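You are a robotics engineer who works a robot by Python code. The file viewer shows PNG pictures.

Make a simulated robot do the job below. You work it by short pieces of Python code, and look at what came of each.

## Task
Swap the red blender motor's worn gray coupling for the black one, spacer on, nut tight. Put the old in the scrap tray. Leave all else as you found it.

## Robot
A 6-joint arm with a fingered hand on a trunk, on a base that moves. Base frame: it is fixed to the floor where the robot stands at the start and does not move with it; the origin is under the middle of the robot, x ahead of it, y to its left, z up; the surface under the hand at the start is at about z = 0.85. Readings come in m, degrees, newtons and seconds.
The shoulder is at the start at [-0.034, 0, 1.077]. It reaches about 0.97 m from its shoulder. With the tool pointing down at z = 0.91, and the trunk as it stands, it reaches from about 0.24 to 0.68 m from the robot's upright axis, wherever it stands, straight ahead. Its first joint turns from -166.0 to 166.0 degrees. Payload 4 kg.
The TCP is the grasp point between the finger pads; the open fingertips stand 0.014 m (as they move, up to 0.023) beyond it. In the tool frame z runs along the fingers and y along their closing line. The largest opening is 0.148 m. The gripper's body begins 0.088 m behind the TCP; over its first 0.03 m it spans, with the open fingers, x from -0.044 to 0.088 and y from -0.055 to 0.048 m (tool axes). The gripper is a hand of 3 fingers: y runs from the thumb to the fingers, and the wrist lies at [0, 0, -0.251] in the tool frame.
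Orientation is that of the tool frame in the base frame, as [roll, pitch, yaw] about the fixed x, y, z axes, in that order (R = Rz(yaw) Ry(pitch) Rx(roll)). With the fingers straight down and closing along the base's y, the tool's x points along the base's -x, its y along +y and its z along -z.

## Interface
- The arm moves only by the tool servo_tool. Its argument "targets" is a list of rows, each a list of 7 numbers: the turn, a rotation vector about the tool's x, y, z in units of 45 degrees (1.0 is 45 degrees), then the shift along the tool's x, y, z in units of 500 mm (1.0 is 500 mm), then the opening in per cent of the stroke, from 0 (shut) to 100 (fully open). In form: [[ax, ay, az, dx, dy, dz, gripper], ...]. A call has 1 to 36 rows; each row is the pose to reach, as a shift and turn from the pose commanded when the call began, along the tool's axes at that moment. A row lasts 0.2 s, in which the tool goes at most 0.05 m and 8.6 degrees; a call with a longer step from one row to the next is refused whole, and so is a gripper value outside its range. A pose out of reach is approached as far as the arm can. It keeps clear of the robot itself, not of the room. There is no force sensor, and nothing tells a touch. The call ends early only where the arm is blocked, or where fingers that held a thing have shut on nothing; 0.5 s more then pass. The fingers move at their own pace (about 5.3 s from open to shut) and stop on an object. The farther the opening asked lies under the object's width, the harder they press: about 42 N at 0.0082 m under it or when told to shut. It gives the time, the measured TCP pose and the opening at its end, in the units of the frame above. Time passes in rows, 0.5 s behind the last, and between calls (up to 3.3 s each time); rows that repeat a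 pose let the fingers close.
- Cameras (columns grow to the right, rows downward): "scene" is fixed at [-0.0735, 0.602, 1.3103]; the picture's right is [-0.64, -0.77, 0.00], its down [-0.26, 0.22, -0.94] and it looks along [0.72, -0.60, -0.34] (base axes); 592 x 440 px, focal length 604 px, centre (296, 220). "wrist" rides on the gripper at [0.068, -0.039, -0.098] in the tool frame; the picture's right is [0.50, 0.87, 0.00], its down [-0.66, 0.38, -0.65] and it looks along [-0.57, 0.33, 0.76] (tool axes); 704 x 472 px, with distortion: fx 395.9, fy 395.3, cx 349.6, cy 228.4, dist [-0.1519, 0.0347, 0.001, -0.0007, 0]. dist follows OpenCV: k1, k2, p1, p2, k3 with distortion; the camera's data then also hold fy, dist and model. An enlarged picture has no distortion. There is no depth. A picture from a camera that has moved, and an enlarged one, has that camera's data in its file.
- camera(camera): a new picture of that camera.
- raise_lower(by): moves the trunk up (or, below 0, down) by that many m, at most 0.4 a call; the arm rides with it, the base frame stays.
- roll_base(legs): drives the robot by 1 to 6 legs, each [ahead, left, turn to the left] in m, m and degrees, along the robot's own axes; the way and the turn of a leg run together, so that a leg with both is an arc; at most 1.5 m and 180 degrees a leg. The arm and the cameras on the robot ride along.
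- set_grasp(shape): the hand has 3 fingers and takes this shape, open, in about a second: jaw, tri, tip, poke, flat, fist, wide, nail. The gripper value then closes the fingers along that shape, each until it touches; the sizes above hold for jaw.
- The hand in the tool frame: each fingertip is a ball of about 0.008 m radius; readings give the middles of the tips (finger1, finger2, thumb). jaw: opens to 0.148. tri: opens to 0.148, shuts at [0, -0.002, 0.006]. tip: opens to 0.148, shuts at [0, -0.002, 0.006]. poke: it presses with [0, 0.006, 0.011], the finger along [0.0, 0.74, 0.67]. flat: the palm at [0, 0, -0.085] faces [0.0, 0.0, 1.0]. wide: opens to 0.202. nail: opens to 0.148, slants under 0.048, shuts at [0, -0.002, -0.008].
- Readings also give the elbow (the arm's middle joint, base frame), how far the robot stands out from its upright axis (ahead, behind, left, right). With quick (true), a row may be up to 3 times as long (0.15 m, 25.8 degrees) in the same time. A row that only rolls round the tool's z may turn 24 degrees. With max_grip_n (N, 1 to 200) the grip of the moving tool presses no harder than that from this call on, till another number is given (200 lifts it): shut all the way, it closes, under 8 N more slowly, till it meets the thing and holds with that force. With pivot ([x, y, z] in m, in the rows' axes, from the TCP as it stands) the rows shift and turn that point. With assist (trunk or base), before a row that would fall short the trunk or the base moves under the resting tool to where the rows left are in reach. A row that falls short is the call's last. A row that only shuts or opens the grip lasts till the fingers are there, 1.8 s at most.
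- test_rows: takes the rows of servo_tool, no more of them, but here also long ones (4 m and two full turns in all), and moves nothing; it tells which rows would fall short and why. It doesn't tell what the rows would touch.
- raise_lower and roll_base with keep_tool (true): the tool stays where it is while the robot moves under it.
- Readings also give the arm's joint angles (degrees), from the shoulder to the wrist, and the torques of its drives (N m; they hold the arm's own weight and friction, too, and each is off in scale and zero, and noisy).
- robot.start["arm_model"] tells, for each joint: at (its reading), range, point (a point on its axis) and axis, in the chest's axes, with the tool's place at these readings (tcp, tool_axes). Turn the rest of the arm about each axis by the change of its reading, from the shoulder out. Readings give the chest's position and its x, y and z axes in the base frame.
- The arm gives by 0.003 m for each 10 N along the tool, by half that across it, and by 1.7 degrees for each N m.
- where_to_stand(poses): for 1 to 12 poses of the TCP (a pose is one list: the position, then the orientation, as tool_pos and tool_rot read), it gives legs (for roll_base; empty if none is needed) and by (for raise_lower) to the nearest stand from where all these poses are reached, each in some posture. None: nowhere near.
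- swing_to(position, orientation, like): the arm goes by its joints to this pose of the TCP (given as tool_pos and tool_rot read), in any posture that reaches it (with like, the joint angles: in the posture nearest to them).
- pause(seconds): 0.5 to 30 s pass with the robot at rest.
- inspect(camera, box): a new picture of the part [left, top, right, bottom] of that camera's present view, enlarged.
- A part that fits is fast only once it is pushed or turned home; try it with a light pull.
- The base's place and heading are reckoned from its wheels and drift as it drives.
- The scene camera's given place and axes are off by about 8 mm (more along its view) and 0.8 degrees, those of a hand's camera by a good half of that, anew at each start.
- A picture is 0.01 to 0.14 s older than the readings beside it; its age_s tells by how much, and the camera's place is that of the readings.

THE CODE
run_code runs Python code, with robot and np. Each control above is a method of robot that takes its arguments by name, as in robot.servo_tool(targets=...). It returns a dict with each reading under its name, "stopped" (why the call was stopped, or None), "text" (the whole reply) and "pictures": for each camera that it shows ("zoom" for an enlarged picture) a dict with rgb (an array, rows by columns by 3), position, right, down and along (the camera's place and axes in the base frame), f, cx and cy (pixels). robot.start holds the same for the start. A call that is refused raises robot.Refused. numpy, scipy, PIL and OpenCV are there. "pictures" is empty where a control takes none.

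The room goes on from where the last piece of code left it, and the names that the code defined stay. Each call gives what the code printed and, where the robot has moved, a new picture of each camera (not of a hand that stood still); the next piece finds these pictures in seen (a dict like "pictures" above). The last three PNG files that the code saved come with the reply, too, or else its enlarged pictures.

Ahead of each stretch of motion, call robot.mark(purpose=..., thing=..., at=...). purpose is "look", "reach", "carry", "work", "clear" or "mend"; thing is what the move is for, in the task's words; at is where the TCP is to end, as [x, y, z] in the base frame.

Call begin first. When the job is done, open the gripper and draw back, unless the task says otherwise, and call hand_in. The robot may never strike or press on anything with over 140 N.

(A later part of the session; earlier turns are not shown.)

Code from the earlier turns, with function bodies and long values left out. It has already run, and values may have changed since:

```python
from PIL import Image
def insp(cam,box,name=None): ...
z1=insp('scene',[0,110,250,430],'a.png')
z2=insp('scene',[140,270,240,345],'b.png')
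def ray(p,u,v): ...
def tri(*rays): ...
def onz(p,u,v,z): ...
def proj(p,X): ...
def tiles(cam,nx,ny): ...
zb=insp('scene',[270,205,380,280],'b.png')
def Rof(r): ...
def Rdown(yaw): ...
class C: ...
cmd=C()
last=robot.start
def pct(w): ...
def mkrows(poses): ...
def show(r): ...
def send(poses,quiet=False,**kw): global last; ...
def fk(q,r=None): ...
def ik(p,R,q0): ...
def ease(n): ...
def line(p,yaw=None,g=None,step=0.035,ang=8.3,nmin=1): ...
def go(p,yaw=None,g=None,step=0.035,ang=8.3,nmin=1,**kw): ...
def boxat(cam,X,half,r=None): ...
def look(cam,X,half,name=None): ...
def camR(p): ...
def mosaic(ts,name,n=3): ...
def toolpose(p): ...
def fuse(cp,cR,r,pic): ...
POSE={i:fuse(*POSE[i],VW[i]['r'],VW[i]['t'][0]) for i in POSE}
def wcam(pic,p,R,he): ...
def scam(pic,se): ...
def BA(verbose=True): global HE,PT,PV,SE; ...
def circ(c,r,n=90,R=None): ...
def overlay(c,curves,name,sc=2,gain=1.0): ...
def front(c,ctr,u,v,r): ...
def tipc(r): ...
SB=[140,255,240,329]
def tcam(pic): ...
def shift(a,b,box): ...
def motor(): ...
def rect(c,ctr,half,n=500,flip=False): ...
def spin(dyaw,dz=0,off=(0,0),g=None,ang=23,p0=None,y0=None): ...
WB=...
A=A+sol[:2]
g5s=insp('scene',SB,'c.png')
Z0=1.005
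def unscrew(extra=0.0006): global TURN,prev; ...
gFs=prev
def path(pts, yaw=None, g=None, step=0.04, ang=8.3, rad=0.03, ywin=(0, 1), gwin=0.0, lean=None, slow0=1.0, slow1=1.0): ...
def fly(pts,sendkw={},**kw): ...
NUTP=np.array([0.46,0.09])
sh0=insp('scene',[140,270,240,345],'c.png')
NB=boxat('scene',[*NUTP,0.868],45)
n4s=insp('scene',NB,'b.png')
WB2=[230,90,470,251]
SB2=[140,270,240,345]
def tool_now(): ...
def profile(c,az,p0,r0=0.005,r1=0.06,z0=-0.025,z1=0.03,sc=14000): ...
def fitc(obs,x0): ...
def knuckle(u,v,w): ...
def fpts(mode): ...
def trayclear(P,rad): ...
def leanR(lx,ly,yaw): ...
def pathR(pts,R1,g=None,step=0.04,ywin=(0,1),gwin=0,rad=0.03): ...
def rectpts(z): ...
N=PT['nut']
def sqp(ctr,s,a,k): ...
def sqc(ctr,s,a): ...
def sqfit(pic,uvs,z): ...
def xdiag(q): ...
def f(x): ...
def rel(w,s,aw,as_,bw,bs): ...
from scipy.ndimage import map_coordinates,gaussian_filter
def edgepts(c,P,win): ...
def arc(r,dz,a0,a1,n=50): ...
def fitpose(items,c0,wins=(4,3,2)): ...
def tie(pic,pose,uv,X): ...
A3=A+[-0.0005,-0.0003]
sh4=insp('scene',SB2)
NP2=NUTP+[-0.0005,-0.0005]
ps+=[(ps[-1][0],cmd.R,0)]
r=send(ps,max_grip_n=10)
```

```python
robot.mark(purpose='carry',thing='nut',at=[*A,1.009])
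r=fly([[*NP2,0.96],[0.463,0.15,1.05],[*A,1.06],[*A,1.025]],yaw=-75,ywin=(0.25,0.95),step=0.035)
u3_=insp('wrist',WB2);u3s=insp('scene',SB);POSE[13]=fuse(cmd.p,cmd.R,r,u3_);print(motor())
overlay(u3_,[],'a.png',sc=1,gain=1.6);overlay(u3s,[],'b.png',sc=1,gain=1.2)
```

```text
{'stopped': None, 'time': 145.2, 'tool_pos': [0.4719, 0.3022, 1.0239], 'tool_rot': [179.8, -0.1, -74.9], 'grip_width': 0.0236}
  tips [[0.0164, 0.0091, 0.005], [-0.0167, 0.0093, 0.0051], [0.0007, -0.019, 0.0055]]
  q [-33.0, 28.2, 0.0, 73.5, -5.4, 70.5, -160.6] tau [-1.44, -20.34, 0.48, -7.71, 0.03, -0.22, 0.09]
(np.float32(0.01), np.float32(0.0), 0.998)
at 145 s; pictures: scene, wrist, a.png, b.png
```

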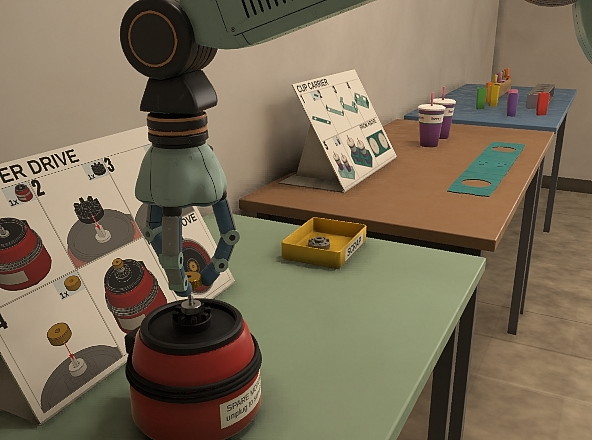

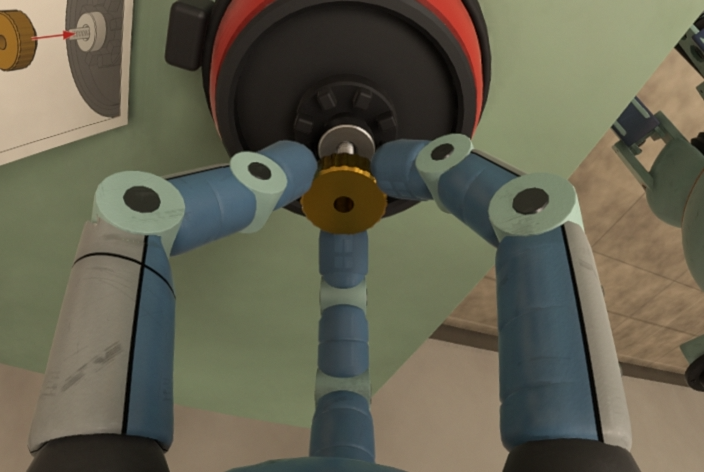

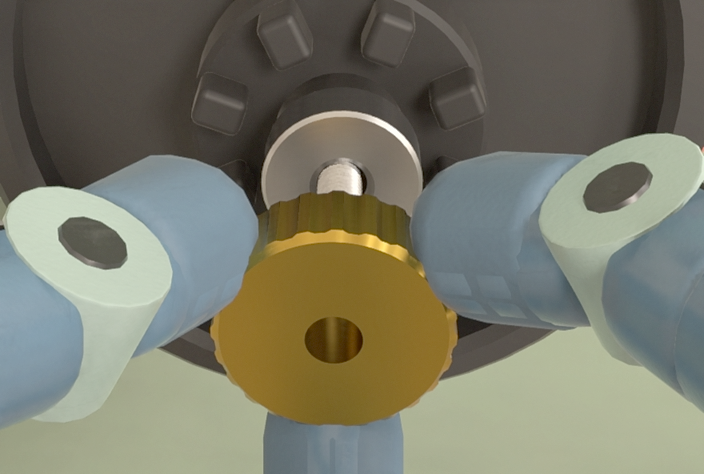

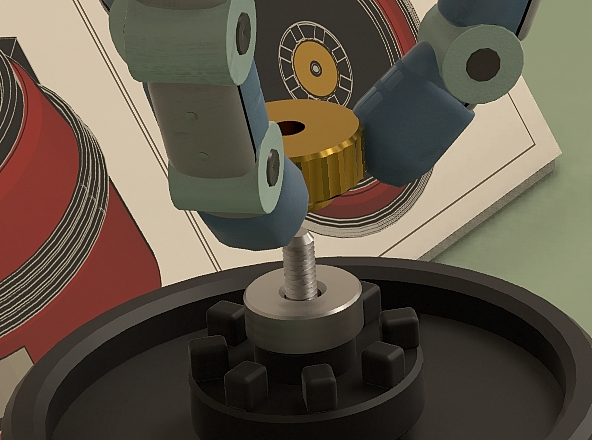

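```python
cs=scam(u3s,SE)
# spacer centre: scene ray at known height
SC=onz(cs,303,290.5,0.9903);print('spacer',(SC-N)*1000)
pose=tie(u3_,POSE[13],(341,183),np.r_[N[:2],0.9904]);print(pose[0]-POSE[13][0])
cw=wcam(u3_,*pose,HE);H,e=tri(ray(cw,334,340),ray(cs,287,129));print((H-N)*1000,e)
items=[(cw,arc(.0033,0,0,360)),(cw,arc(.0132,0,260,370)),(cs,arc(.0033,0,170,330)),(cs,arc(.0132,0,170,230))]
c0,Rs,res,n=fitpose(items,H,(3,2,2));ax=Rs.apply([0,0,1]);print((c0-N)*1000,ax,np.degrees(np.arccos(ax[2])),res,n,'bottom',(c0-ax*.014-N)*1000)
print('in tool',pose[1].inv().apply(c0-pose[0]))
cur=[c0+Rs.apply(arc(r_,dz,0,360,90)) for r_,dz in [(.0033,0),(.0132,0),(.014,-.0093),(.009,-.0135)]]+[circ([*N[:2],.9904],.0105)]
overlay(cw,cur,'a.png',gain=1.3);overlay(cs,cur,'b.png',gain=1.3)
```

```text
spacer [ -0.6888  -0.183  -14.1548]
[0.0005 0.001  0.0002]
[-0.1408  0.9132 19.4329] [0.00018892066363716622, 0.00018892066363723414]
[ 0.0511  1.0274 19.6226] [0.0075 0.0143 0.9999] 0.9268567844811113 0.2718403281276559 188 bottom [-0.0535  0.8265  5.6244]
in tool [0.0001 0.     0.0005]
at 145 s; pictures: a.png, b.png
```

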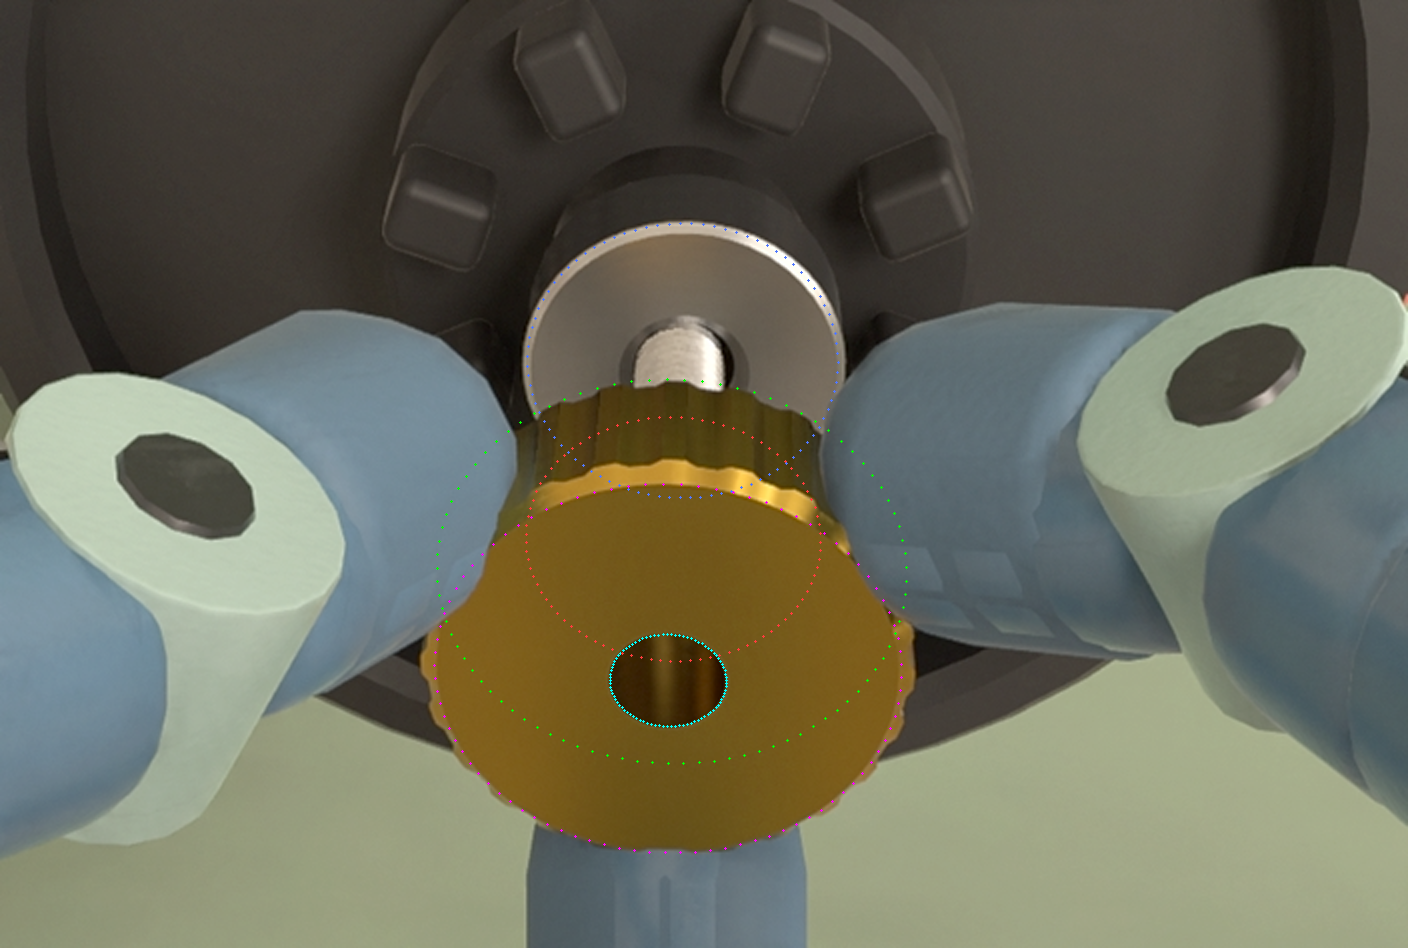

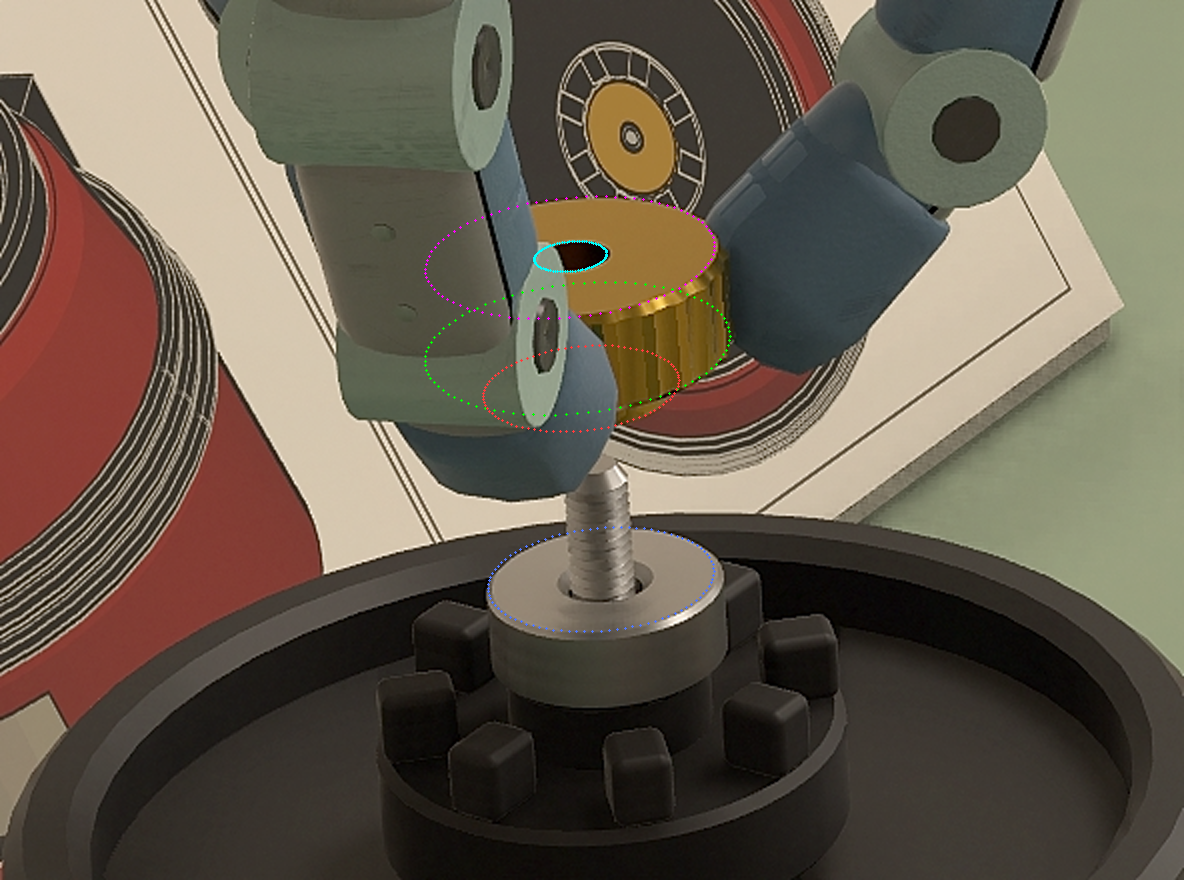

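```python
A4=A+[-0.0001,-0.0005]
def nutz(s,guess):
    # height of the nut's top over its first, tight height, from the hole in the scene picture
    c=scam(s,SE);g=c['rgb'].astype(float);best=[]
    for dz in np.arange(guess-0.004,guess+0.004,0.00005):
        for dl in np.arange(-0.001,0.00101,0.0002):
            ctr=N+[dl*0.48,dl*0.877,dz]
            a=proj(c,ctr+arc(.0029,0,0,360,40));b=proj(c,ctr+arc(.0037,0,0,360,40))
            ra=map_coordinates(g[...,0],a.T[::-1],order=1);rb=map_coordinates(g[...,0],b.T[::-1],order=1);bb=map_coordinates(g[...,2],b.T[::-1],order=1)
            best.append((((rb-ra)*(rb>2*bb)).sum(),dz*1000,dl*1000))
    best=np.array(best);top=best[best[:,0]>0.97*best[:,0].max()];return top.mean(0).round(2)
print('check',nutz(z2,0),nutz(g5s,0.002),nutz(gFs,0.006))
r=send([(np.r_[A4,z],cmd.R,0) for z in (1.022,1.019,1.0175,1.016,1.0145,1.013,1.0115,1.010,1.009)])
u4=insp('wrist',WB,'a.png');u4s=insp('scene',SB,'b.png');print(motor(),nutz(u4s,0.005))
```

```text
check [4166.01   -0.11   -0.08] [3273.97    1.67   -0.2 ] [3054.69    6.21    0.32]
{'stopped': None, 'time': 147.1, 'tool_pos': [0.472, 0.3018, 1.0082], 'tool_rot': [179.8, -0.1, -75.0], 'grip_width': 0.0237}
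  tips [[0.0164, 0.0091, 0.005], [-0.0167, 0.0093, 0.0051], [0.0007, -0.019, 0.0055]]
  q [-32.8, 28.8, 0.0, 75.1, -5.5, 68.2, -160.5] tau [-1.81, -19.52, 0.5, -7.42, -0.01, -0.13, 0.11]
(np.float32(0.01), np.float32(0.0), 0.998) [3453.02    3.92   -0.1 ]
at 147 s; pictures: scene, wrist, a.png, b.png
```

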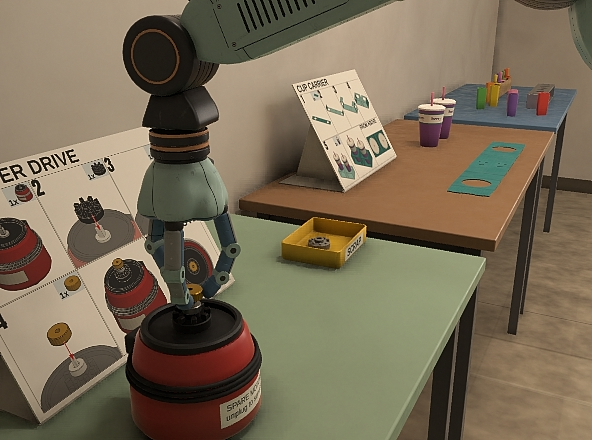

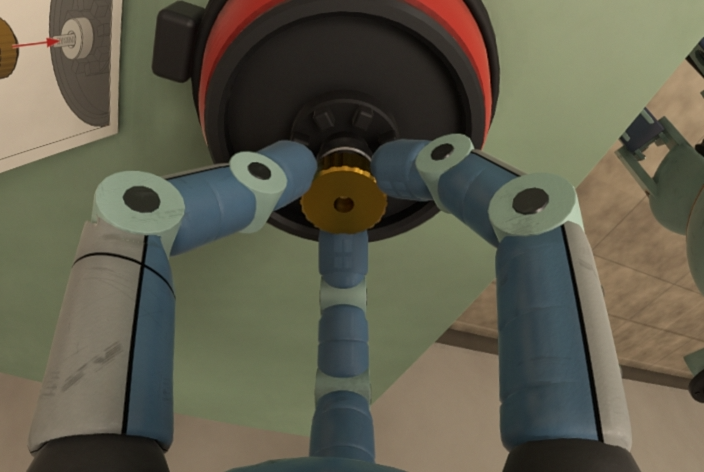

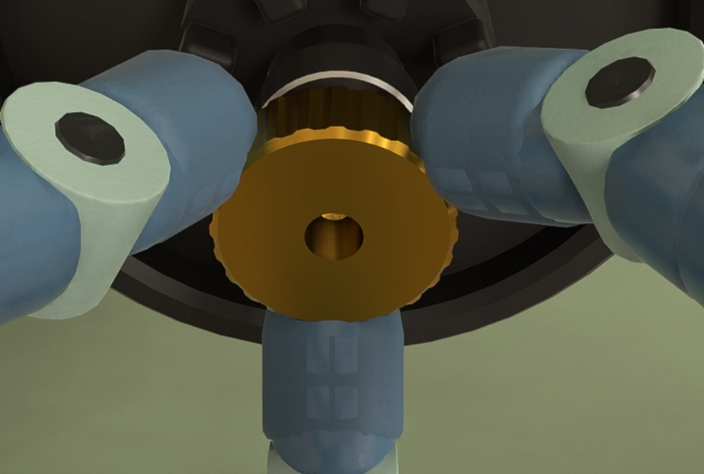

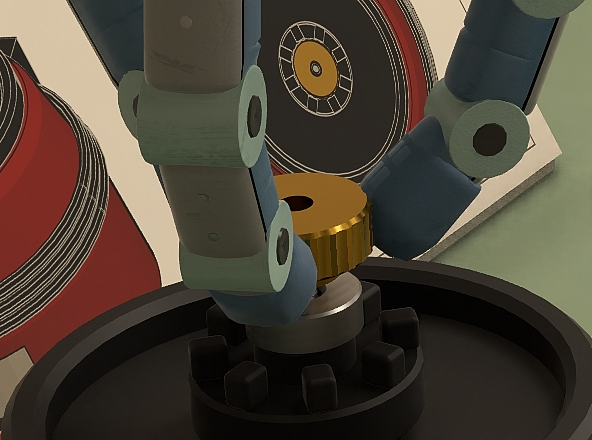

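```python
A=A4+[0,0.0002]
robot.mark(purpose='work',thing='nut',at=[*A,1.0075])
ps,y=spin(-323,-0.001,g=0,ang=23.5,p0=cmd.p-[0,0,0.0005])
r=send(ps);cmd.yaw=y;TIN=323
s=insp('scene',SB,'a.png');w=insp('wrist',WB,'b.png');print(motor(),nutz(s,0.003))
```

```text
{'stopped': None, 'time': 150.9, 'tool_pos': [0.472, 0.3024, 1.0073], 'tool_rot': [-179.7, 0.2, -38.4], 'grip_width': 0.0236}
  tips [[0.0164, 0.0091, 0.005], [-0.0176, 0.0088, 0.0057], [0.0007, -0.019, 0.0055]]
  q [-32.7, 28.6, 0.0, 75.7, -5.3, 67.6, 162.7] tau [-1.06, -19.65, 0.34, -6.11, -0.13, 0.34, 0.16]
(np.float32(0.01), np.float32(0.0), 0.998) [3955.11    3.      0.05]
at 151 s; pictures: scene, wrist, a.png, b.png
```

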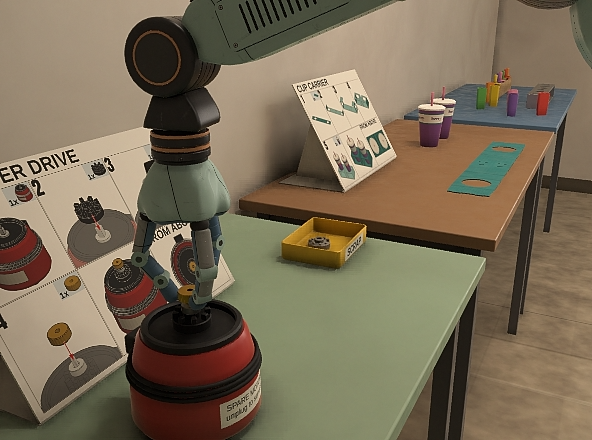

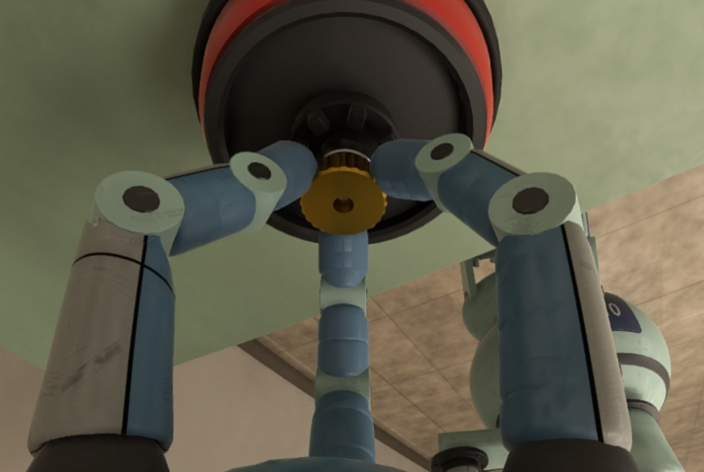

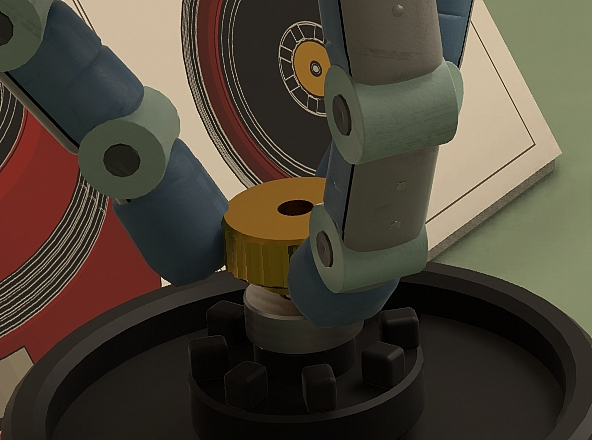

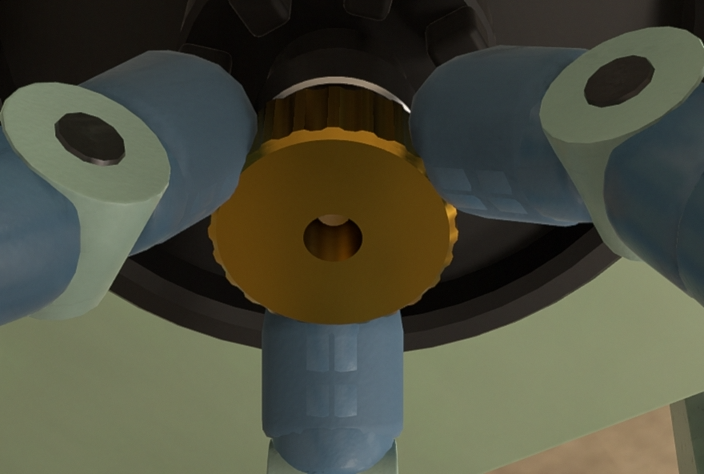

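```python
A=np.array([0.4709,0.3027]);HN=3.11
def screw(deg=324,**kw):
    global HN,TIN
    z=Z0+HN/1000;op=pct(0.037)
    ps=[(cmd.p,cmd.R,op)]
    b,y=spin(-74-cmd.yaw,z-cmd.p[2],g=op,ang=23.5);ps+=b
    ps+=[(b[-1][0],b[-1][1],0)]
    f,y=spin(-deg,-deg/360*0.001-0.0002,g=0,ang=23.5,p0=b[-1][0],y0=y);ps+=f
    robot.mark(purpose='work',thing='nut',at=[float(x) for x in ps[-1][0]])
    r=send(ps,quiet=True,**kw);cmd.yaw=y;TIN+=deg
    s=insp('scene',SB,'a.png');w=insp('wrist',WB,'b.png');h=nutz(s,HN/1000-0.001)[1]+0.11;d=HN-h;HN=h
    print(TIN,'height',round(h,2),'w',r['grip_width'],'tau',r['joint torques'],'motor',motor()[:2])
    return r['stopped'] is None and abs(d-deg/360)<0.2
for i in range(3):
    if not screw(): break
```

```text
647 height 2.21 w 0.024 tau [-1.96, -20.6, 0.43, -7.77, 0.0, -0.3, 0.09] motor (np.float32(0.01), np.float32(0.0))
971 height 1.32 w 0.0214 tau [-1.66, -19.87, 0.24, -7.62, -0.18, -0.27, 0.09] motor (np.float32(0.0), np.float32(0.0))
1295 height 0.42 w 0.0237 tau [-2.01, -20.45, 0.39, -7.49, -0.08, -0.19, 0.12] motor (np.float32(0.0), np.float32(0.0))
at 179 s; pictures: scene, wrist, a.png, b.png
```

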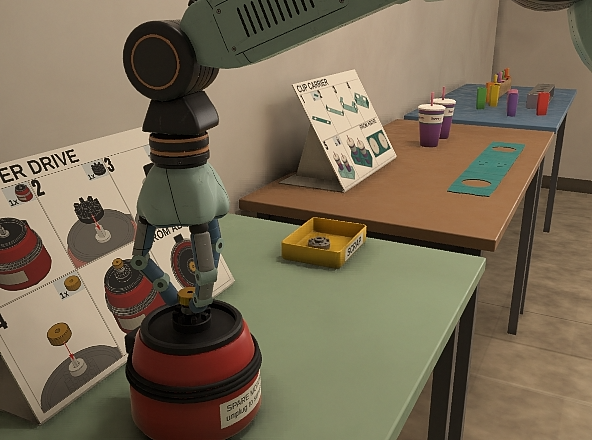

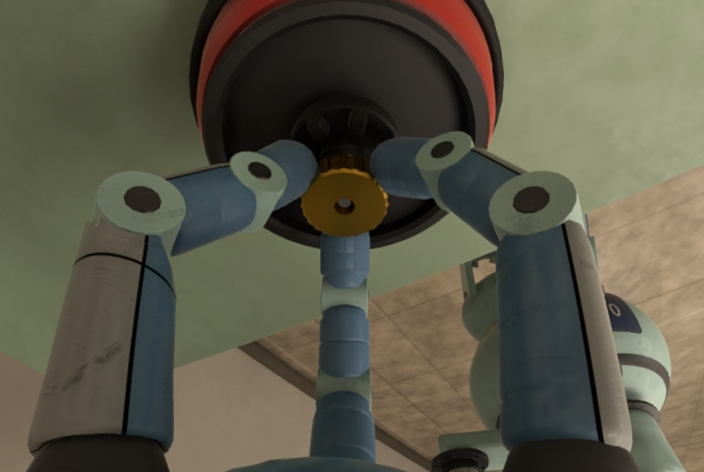

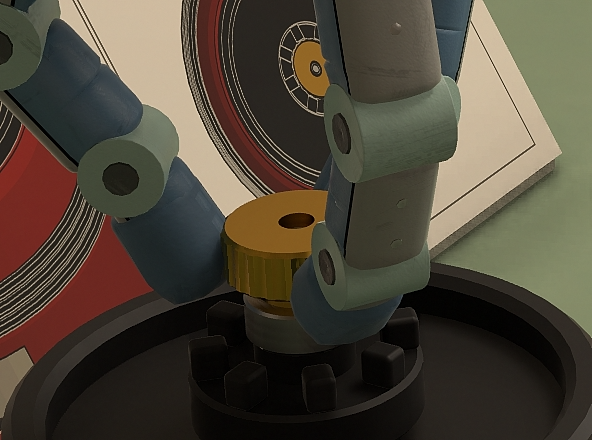

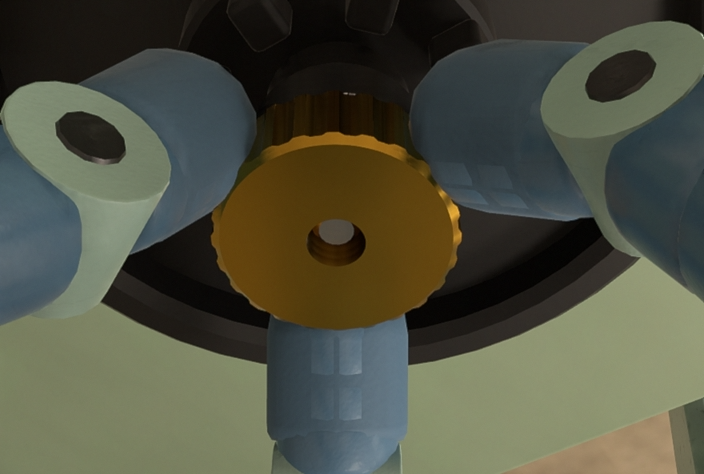

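```python
op=pct(0.037);robot.mark(purpose='work',thing='nut',at=[*A,1.0048])
ps=[(cmd.p,cmd.R,op)]
b,y=spin(-158-cmd.yaw,1.0052-cmd.p[2],g=op,ang=23.5);ps+=b;ps+=[(b[-1][0],b[-1][1],0)]
f_,y=spin(-125,-0.00035,g=0,ang=20,p0=b[-1][0],y0=y);ps+=f_
r=send(ps,max_grip_n=30);cmd.yaw=y;TIN+=125
def knurl(w):
    c=tcam(w);ctr,Rn,_,_=fitpose([(c,arc(.0033,0,0,360))],np.r_[onz(c,335,240,0.0005)],(6,3));ctr=onz(c,*proj(c,ctr)[0],0.0005)
    th=np.radians(np.r_[np.arange(60,120,.25),np.arange(180,240,.25)]);rr=np.arange(.0128,.0146,.00005)
    P=ctr+np.c_[np.outer(np.cos(th),rr).ravel(),np.outer(np.sin(th),rr).ravel(),np.full(len(th)*len(rr),0.0008)]
    uv=proj(c,P);g=w['rgb'].astype(float);m=(map_coordinates((g[...,0]-g[...,2])/(g[...,0]+g[...,2]+5),uv.T[::-1],order=1)>0.4).reshape(len(th),-1).sum(1).astype(float)
    k=len(th)//2
    for sl in (slice(0,k),slice(k,None)): m[sl]-=np.polyval(np.polyfit(th[sl],m[sl],1),th[sl])
    z=(m*np.exp(24j*th)).mean();return round(np.degrees(np.angle(z))/24,1),round(abs(z),2)
def state():
    s=insp('scene',SB,'a.png');w=insp('wrist',WB,'b.png')
    print(TIN,'yaw cmd',(cmd.yaw+180)%360-180,'read',last['tool_rot'][2],'tau7',last['joint torques'][6],'h',round(nutz(s,0)[1]+.11,2),'knurl',knurl(w),'motor',motor()[:2]);return w
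w0=state()
r=go(cmd.p-[0,0,0.00006],yaw=cmd.yaw-22,ang=6);TIN+=22;w1=state()
```

```text
{'stopped': None, 'time': 187.1, 'tool_pos': [0.4712, 0.3018, 1.0032], 'tool_rot': [-179.9, 0.1, 76.8], 'grip_width': 0.0225}
  tips [[0.0163, 0.0098, 0.0045], [-0.0161, 0.0081, 0.0047], [-0.0005, -0.018, 0.0058]]
  q [-32.8, 28.9, 0.0, 75.8, -5.7, 67.4, 47.7] tau [-2.32, -23.71, 0.43, -9.88, 0.0, -0.27, 0.1]
1420 yaw cmd 77 read 76.8 tau7 0.1 h 0.08 knurl (np.float64(5.8), np.float64(1.61)) motor (np.float32(-0.0), np.float32(0.0))
{'stopped': None, 'time': 189.1, 'tool_pos': [0.4712, 0.3019, 1.0032], 'tool_rot': [-179.9, 0.1, 55.0], 'grip_width': 0.0225}
  tips [[0.0163, 0.0098, 0.0045], [-0.0161, 0.0081, 0.0047], [-0.0005, -0.018, 0.0058]]
  q [-32.7, 28.9, 0.0, 75.8, -5.5, 67.3, 69.5] tau [-2.27, -23.68, 0.37, -10.09, 0.02, -0.55, 0.15]
code67:11: RuntimeWarning: Mean of empty slice.
  best=np.array(best);top=best[best[:,0]>0.97*best[:,0].max()];return top.mean(0).round(2)
numpy/_core/_methods.py:136: RuntimeWarning: invalid value encountered in divide
  ret = um.true_divide(
1442 yaw cmd 55 read 55.0 tau7 0.15 h nan knurl (np.float64(4.6), np.float64(1.39)) motor (np.float32(-0.01), np.float32(0.0))
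at 189 s; pictures: scene, wrist, a.png, b.png
```

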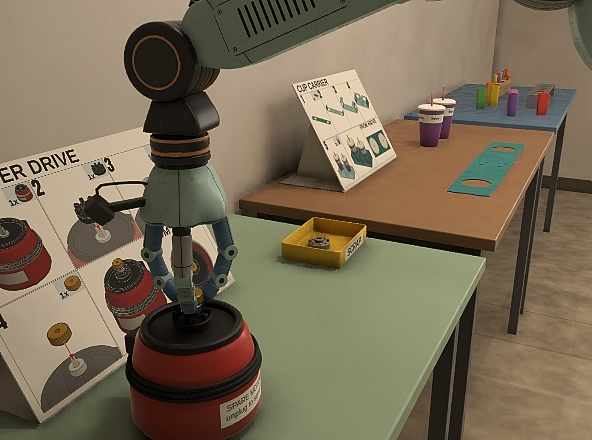

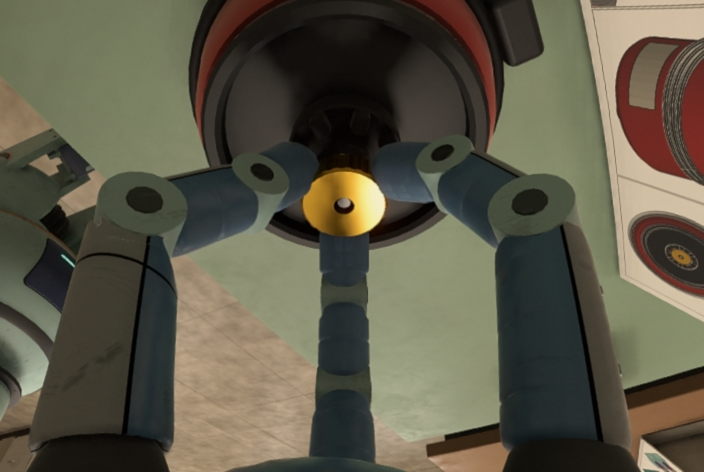

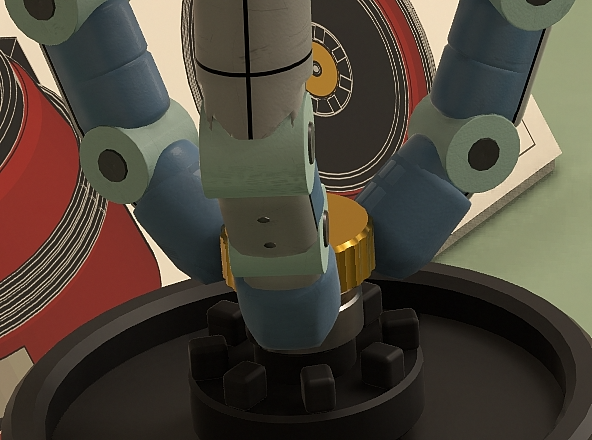

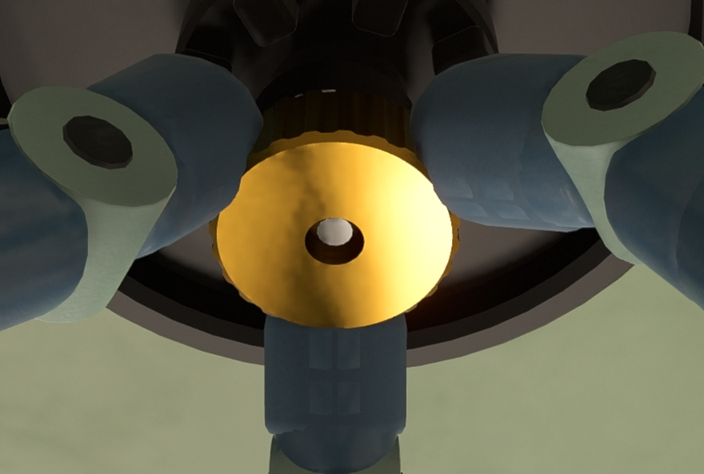

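```python
import warnings;warnings.filterwarnings('ignore')
r=go(cmd.p-[0,0,0.001],yaw=cmd.yaw-12,ang=4);TIN+=12;w2=state()
```

```text
{'stopped': None, 'time': 190.4, 'tool_pos': [0.4714, 0.3018, 1.0033], 'tool_rot': [-179.8, 0.2, 43.1], 'grip_width': 0.0226}
  tips [[0.0156, 0.0088, 0.0056], [-0.0161, 0.0081, 0.0047], [0.0006, -0.018, 0.0062]]
  q [-32.7, 29.1, 0.0, 75.5, -5.4, 67.7, 81.3] tau [-2.49, -22.98, 0.43, -10.24, 0.15, -1.07, 0.15]
1454 yaw cmd 43 read 43.1 tau7 0.15 h -0.04 knurl (np.float64(3.7), np.float64(1.61)) motor (np.float32(-0.01), np.float32(-0.0))
at 190 s; pictures: scene, wrist, a.png, b.png
```

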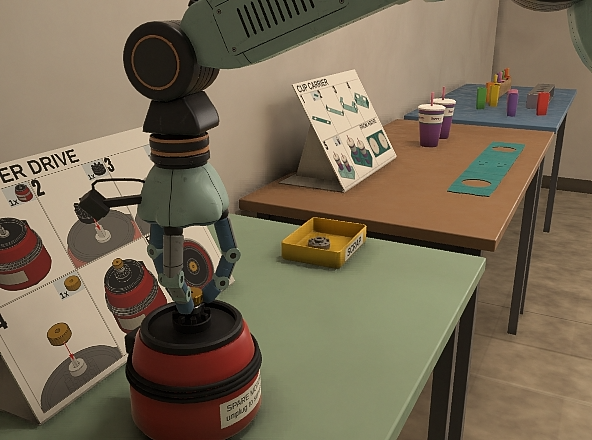

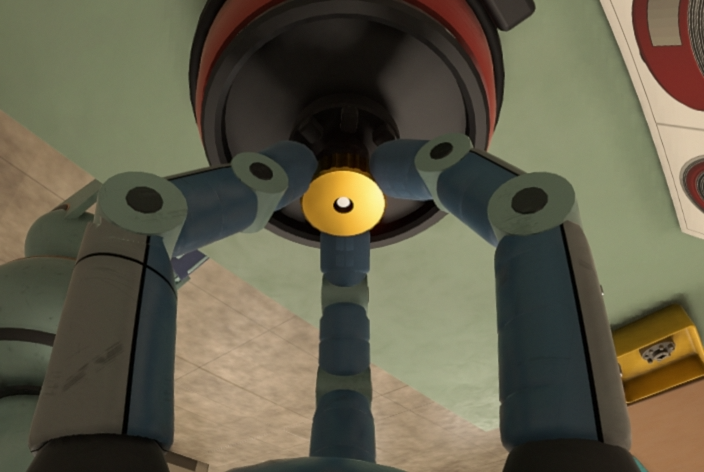

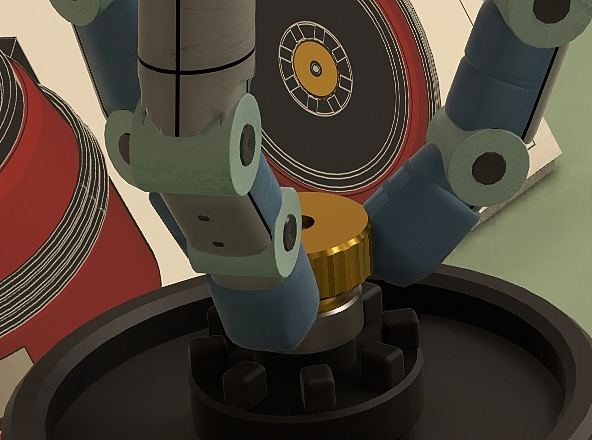

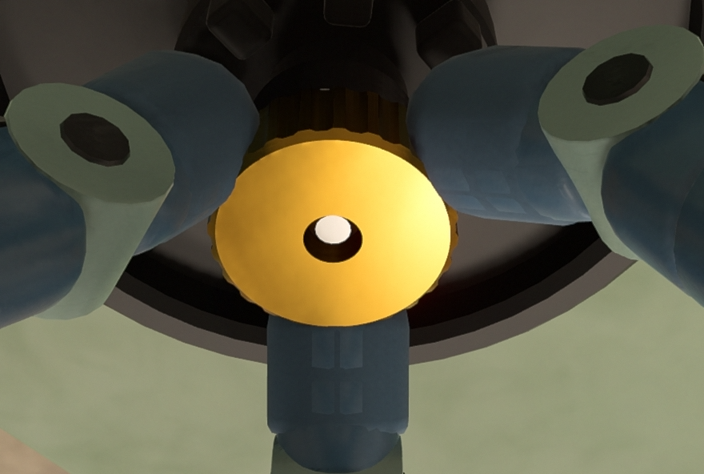

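```python
r=go(cmd.p-[0,0,0.0003],yaw=cmd.yaw-20,ang=5);TIN+=20;w3=state()
```

```text
{'stopped': None, 'time': 191.7, 'tool_pos': [0.4711, 0.3018, 1.003], 'tool_rot': [-179.9, 0.1, 23.2], 'grip_width': 0.0226}
  tips [[0.0156, 0.0088, 0.0056], [-0.0155, 0.0085, 0.0047], [0.0006, -0.018, 0.0062]]
  q [-32.7, 28.9, 0.0, 75.9, -5.5, 67.3, 101.3] tau [-1.76, -22.78, 0.36, -9.52, 0.02, -0.44, 0.2]
1474 yaw cmd 23 read 23.2 tau7 0.2 h -0.09 knurl (np.float64(3.4), np.float64(1.38)) motor (np.float32(-0.02), np.float32(-0.0))
at 192 s; pictures: scene, wrist, a.png, b.png
```

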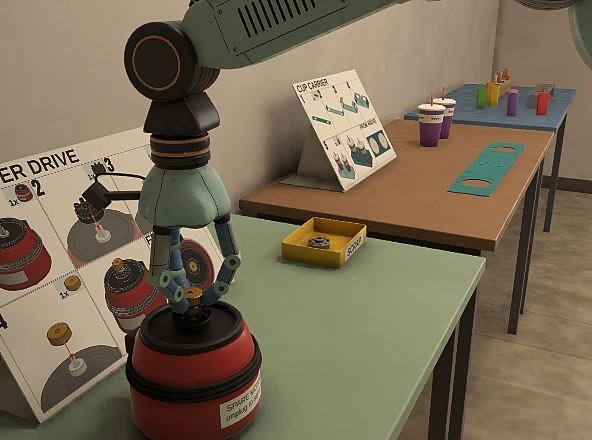

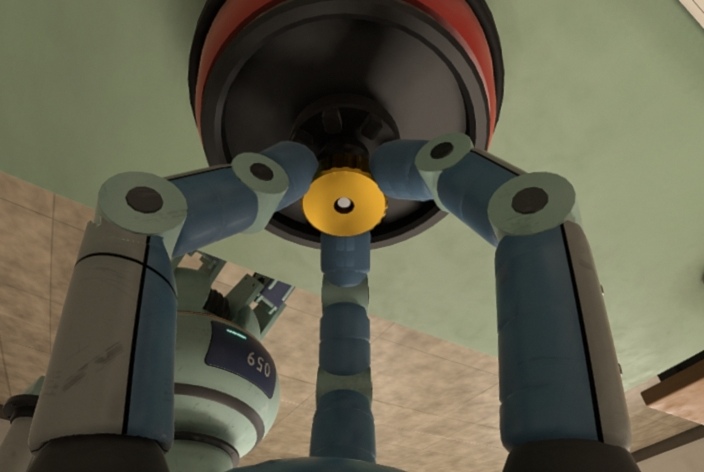

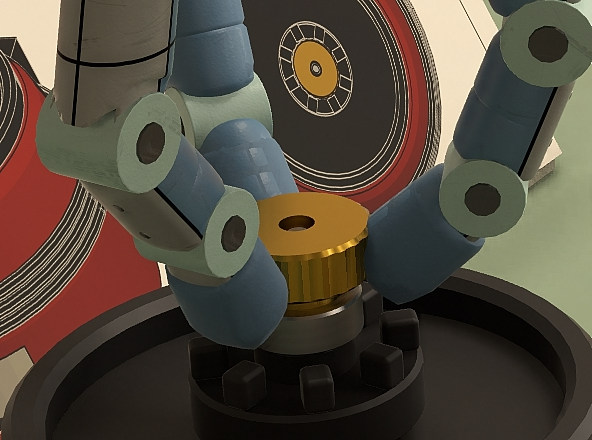

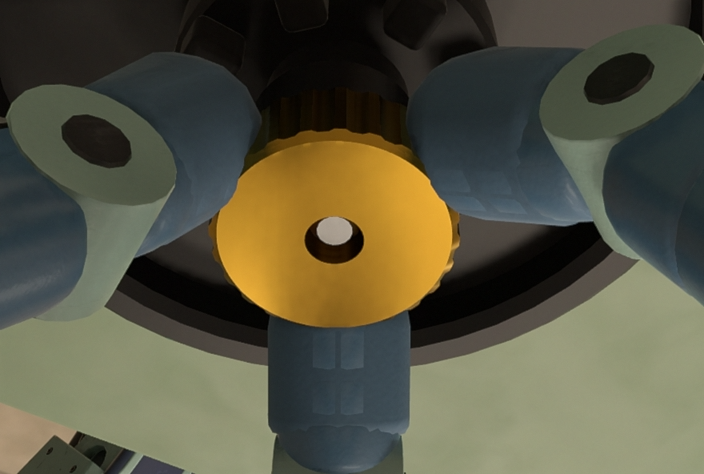

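```python
r=go(cmd.p-[0,0,0.0001],yaw=cmd.yaw-20,ang=5);TIN+=20;w4=state()
```

```text
{'stopped': None, 'time': 193.0, 'tool_pos': [0.4711, 0.3021, 1.0029], 'tool_rot': [-180.0, 0.2, 3.2], 'grip_width': 0.0226}
  tips [[0.0171, 0.008, 0.0055], [-0.0149, 0.011, 0.0054], [0.0006, -0.018, 0.0062]]
  q [-32.8, 29.1, 0.0, 75.6, -5.6, 67.5, 121.4] tau [-2.05, -22.44, 0.42, -9.89, 0.03, -1.0, 0.28]
1494 yaw cmd 3 read 3.2 tau7 0.28 h -0.14 knurl (np.float64(1.7), np.float64(1.95)) motor (np.float32(-0.02), np.float32(-0.0))
at 193 s; pictures: scene, wrist, a.png, b.png
```

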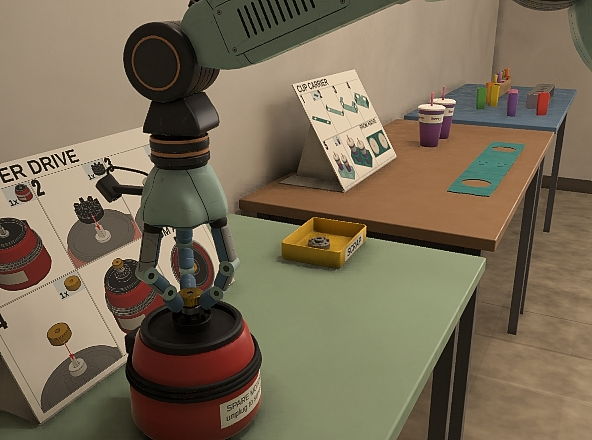

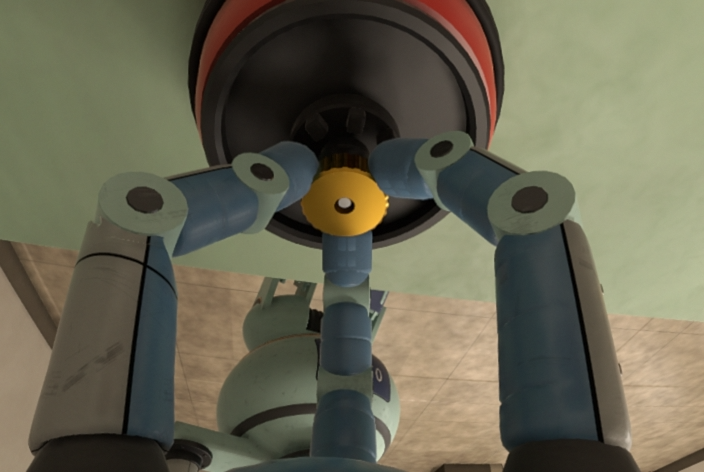

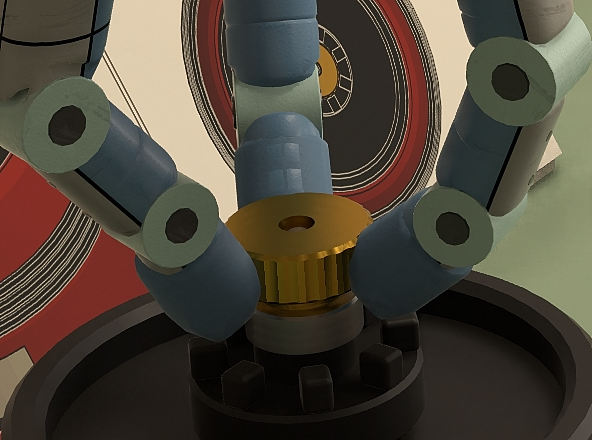

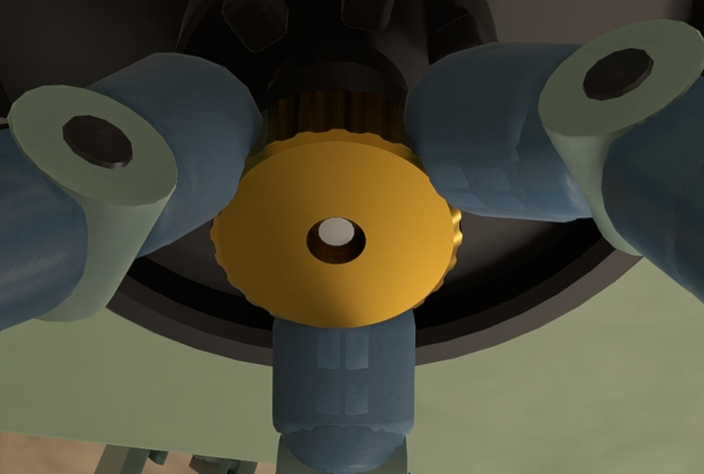

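```python
r=go(cmd.p-[0,0,0.0004],yaw=cmd.yaw-20,ang=5);TIN+=20;w5=state()
```

```text
{'stopped': None, 'time': 194.8, 'tool_pos': [0.4711, 0.3022, 1.0028], 'tool_rot': [180.0, 0.0, -16.7], 'grip_width': 0.0226}
  tips [[0.0156, 0.0095, 0.0055], [-0.0149, 0.011, 0.0054], [0.0006, -0.018, 0.0062]]
  q [-32.8, 28.9, 0.0, 75.9, -5.6, 67.2, 141.3] tau [-1.88, -21.92, 0.51, -9.29, 0.08, -0.38, 0.3]
1514 yaw cmd -17 read -16.7 tau7 0.3 h -0.2 knurl (np.float64(0.7), np.float64(2.28)) motor (np.float32(-0.03), np.float32(-0.0))
at 195 s; pictures: scene, wrist, a.png, b.png
```

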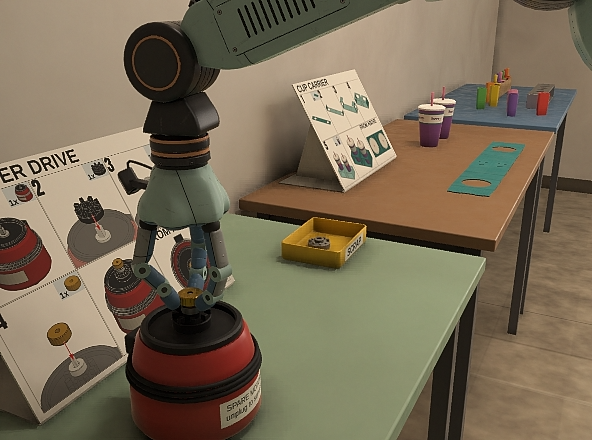

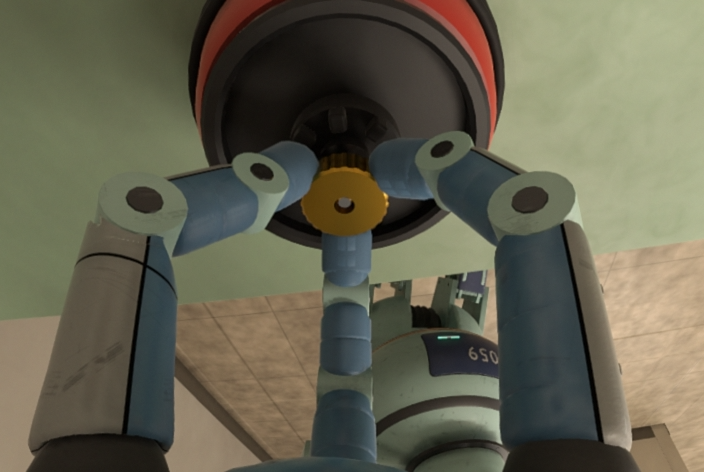

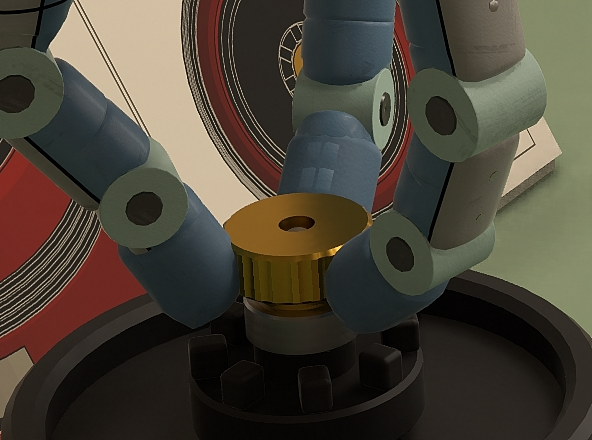

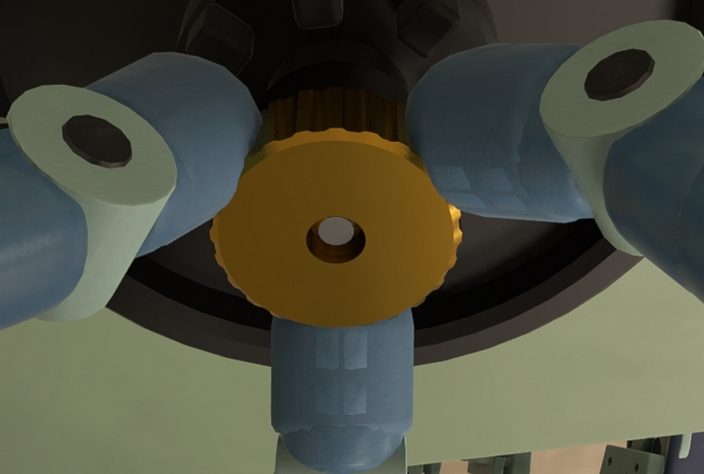

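```python
r=go(cmd.p-[0,0,0.0002],yaw=cmd.yaw-25,ang=5);TIN+=25;w6=state()
```

```text
{'stopped': None, 'time': 197.2, 'tool_pos': [0.4722, 0.3034, 1.0024], 'tool_rot': [179.8, 0.3, -41.7], 'grip_width': 0.0227}
  tips [[0.0156, 0.0095, 0.0055], [-0.0168, 0.0075, 0.0047], [0.0003, -0.0178, 0.0048]]
  q [-32.7, 29.1, 0.0, 75.6, -5.4, 67.5, 166.1] tau [-1.41, -20.23, 0.37, -7.55, -0.13, -0.09, 0.28]
1539 yaw cmd -42 read -41.7 tau7 0.28 h -0.22 knurl (np.float64(4.2), np.float64(2.24)) motor (np.float32(-0.04), np.float32(-0.0))
at 197 s; pictures: scene, wrist, a.png, b.png
```

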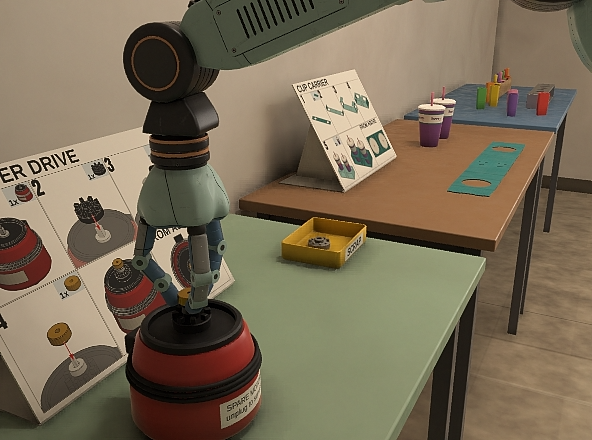

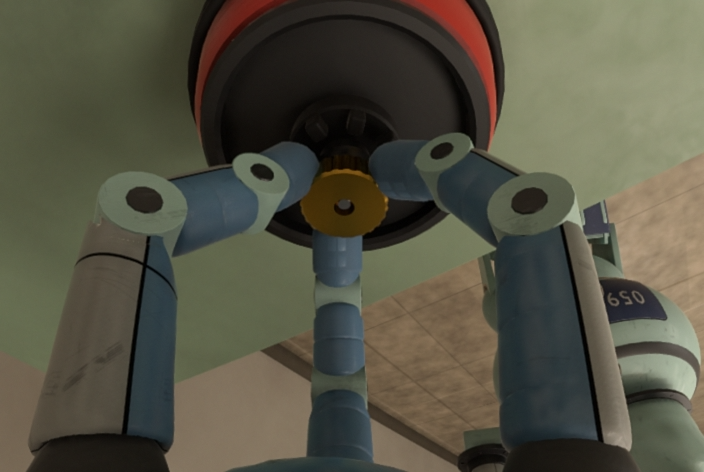

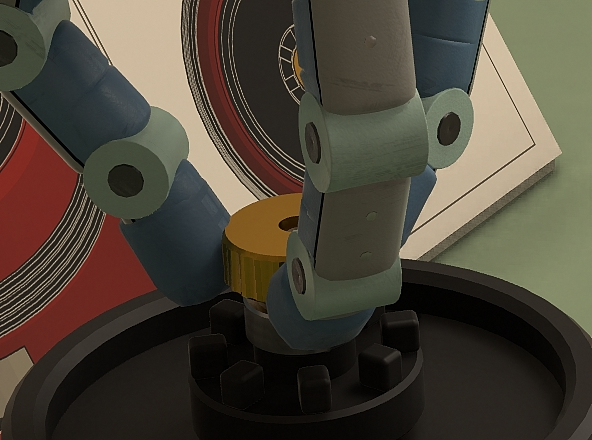

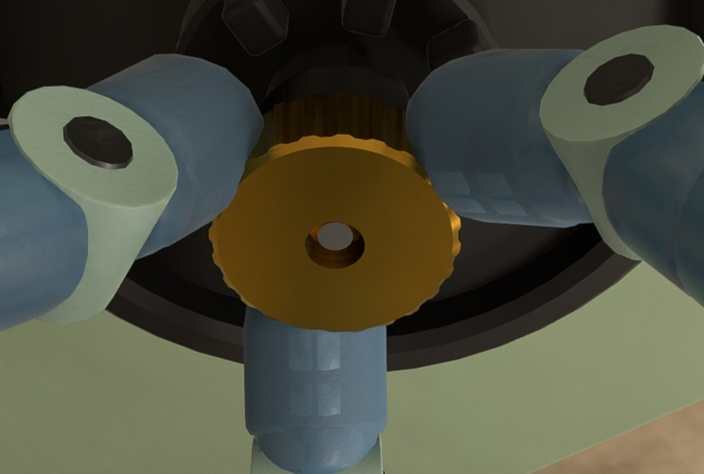

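```python
END=[0.39,0.20,1.13]
robot.mark(purpose='clear',thing='nut',at=END)
ps,y=path([[*A,1.09],END],g=100,gwin=0.0,step=0.035,rad=0.04)
r=send([(cmd.p,cmd.R,pct(0.042))]+ps)
f1=insp('scene',SB2);Image.fromarray(np.hstack([z2['rgb'][70:400,150:450],(255*(f1['rgb'][70:400,150:450]/255.)**0.75).astype(np.uint8)])).resize((1200,660)).save('a.png')
print('nut',nutz(f1,0),nutz(z2,0),'motor',motor())
f2_=insp('scene',[270,205,380,280],'b.png');print('tray',shift(zb,f2_,(400,160,510,325)))
print('sheet',shift(z1,insp('scene',[0,110,250,430]),(20,30,230,230)))
```

```text
{'stopped': None, 'time': 200.4, 'tool_pos': [0.3903, 0.1986, 1.1296], 'tool_rot': [179.9, 0.1, -42.1], 'grip_width': 0.1479}
  tips [[0.0706, 0.0411, 0.0062], [-0.071, 0.0408, 0.0061], [-0.0003, -0.0827, 0.0061]]
  q [-28.3, 5.2, 0.0, 91.1, -4.5, 75.4, 161.1] tau [-0.92, -13.52, 0.44, -7.99, -0.07, -0.13, 0.13]
nut [3624.7    -0.16   -0.08] [4166.01   -0.11   -0.08] motor (np.float32(-0.04), np.float32(-0.0), 0.998)
tray (np.float32(0.11), np.float32(0.14), 0.991)
sheet (np.float32(-0.0), np.float32(0.0), 0.999)
at 200 s; pictures: scene, wrist, a.png, b.png
```

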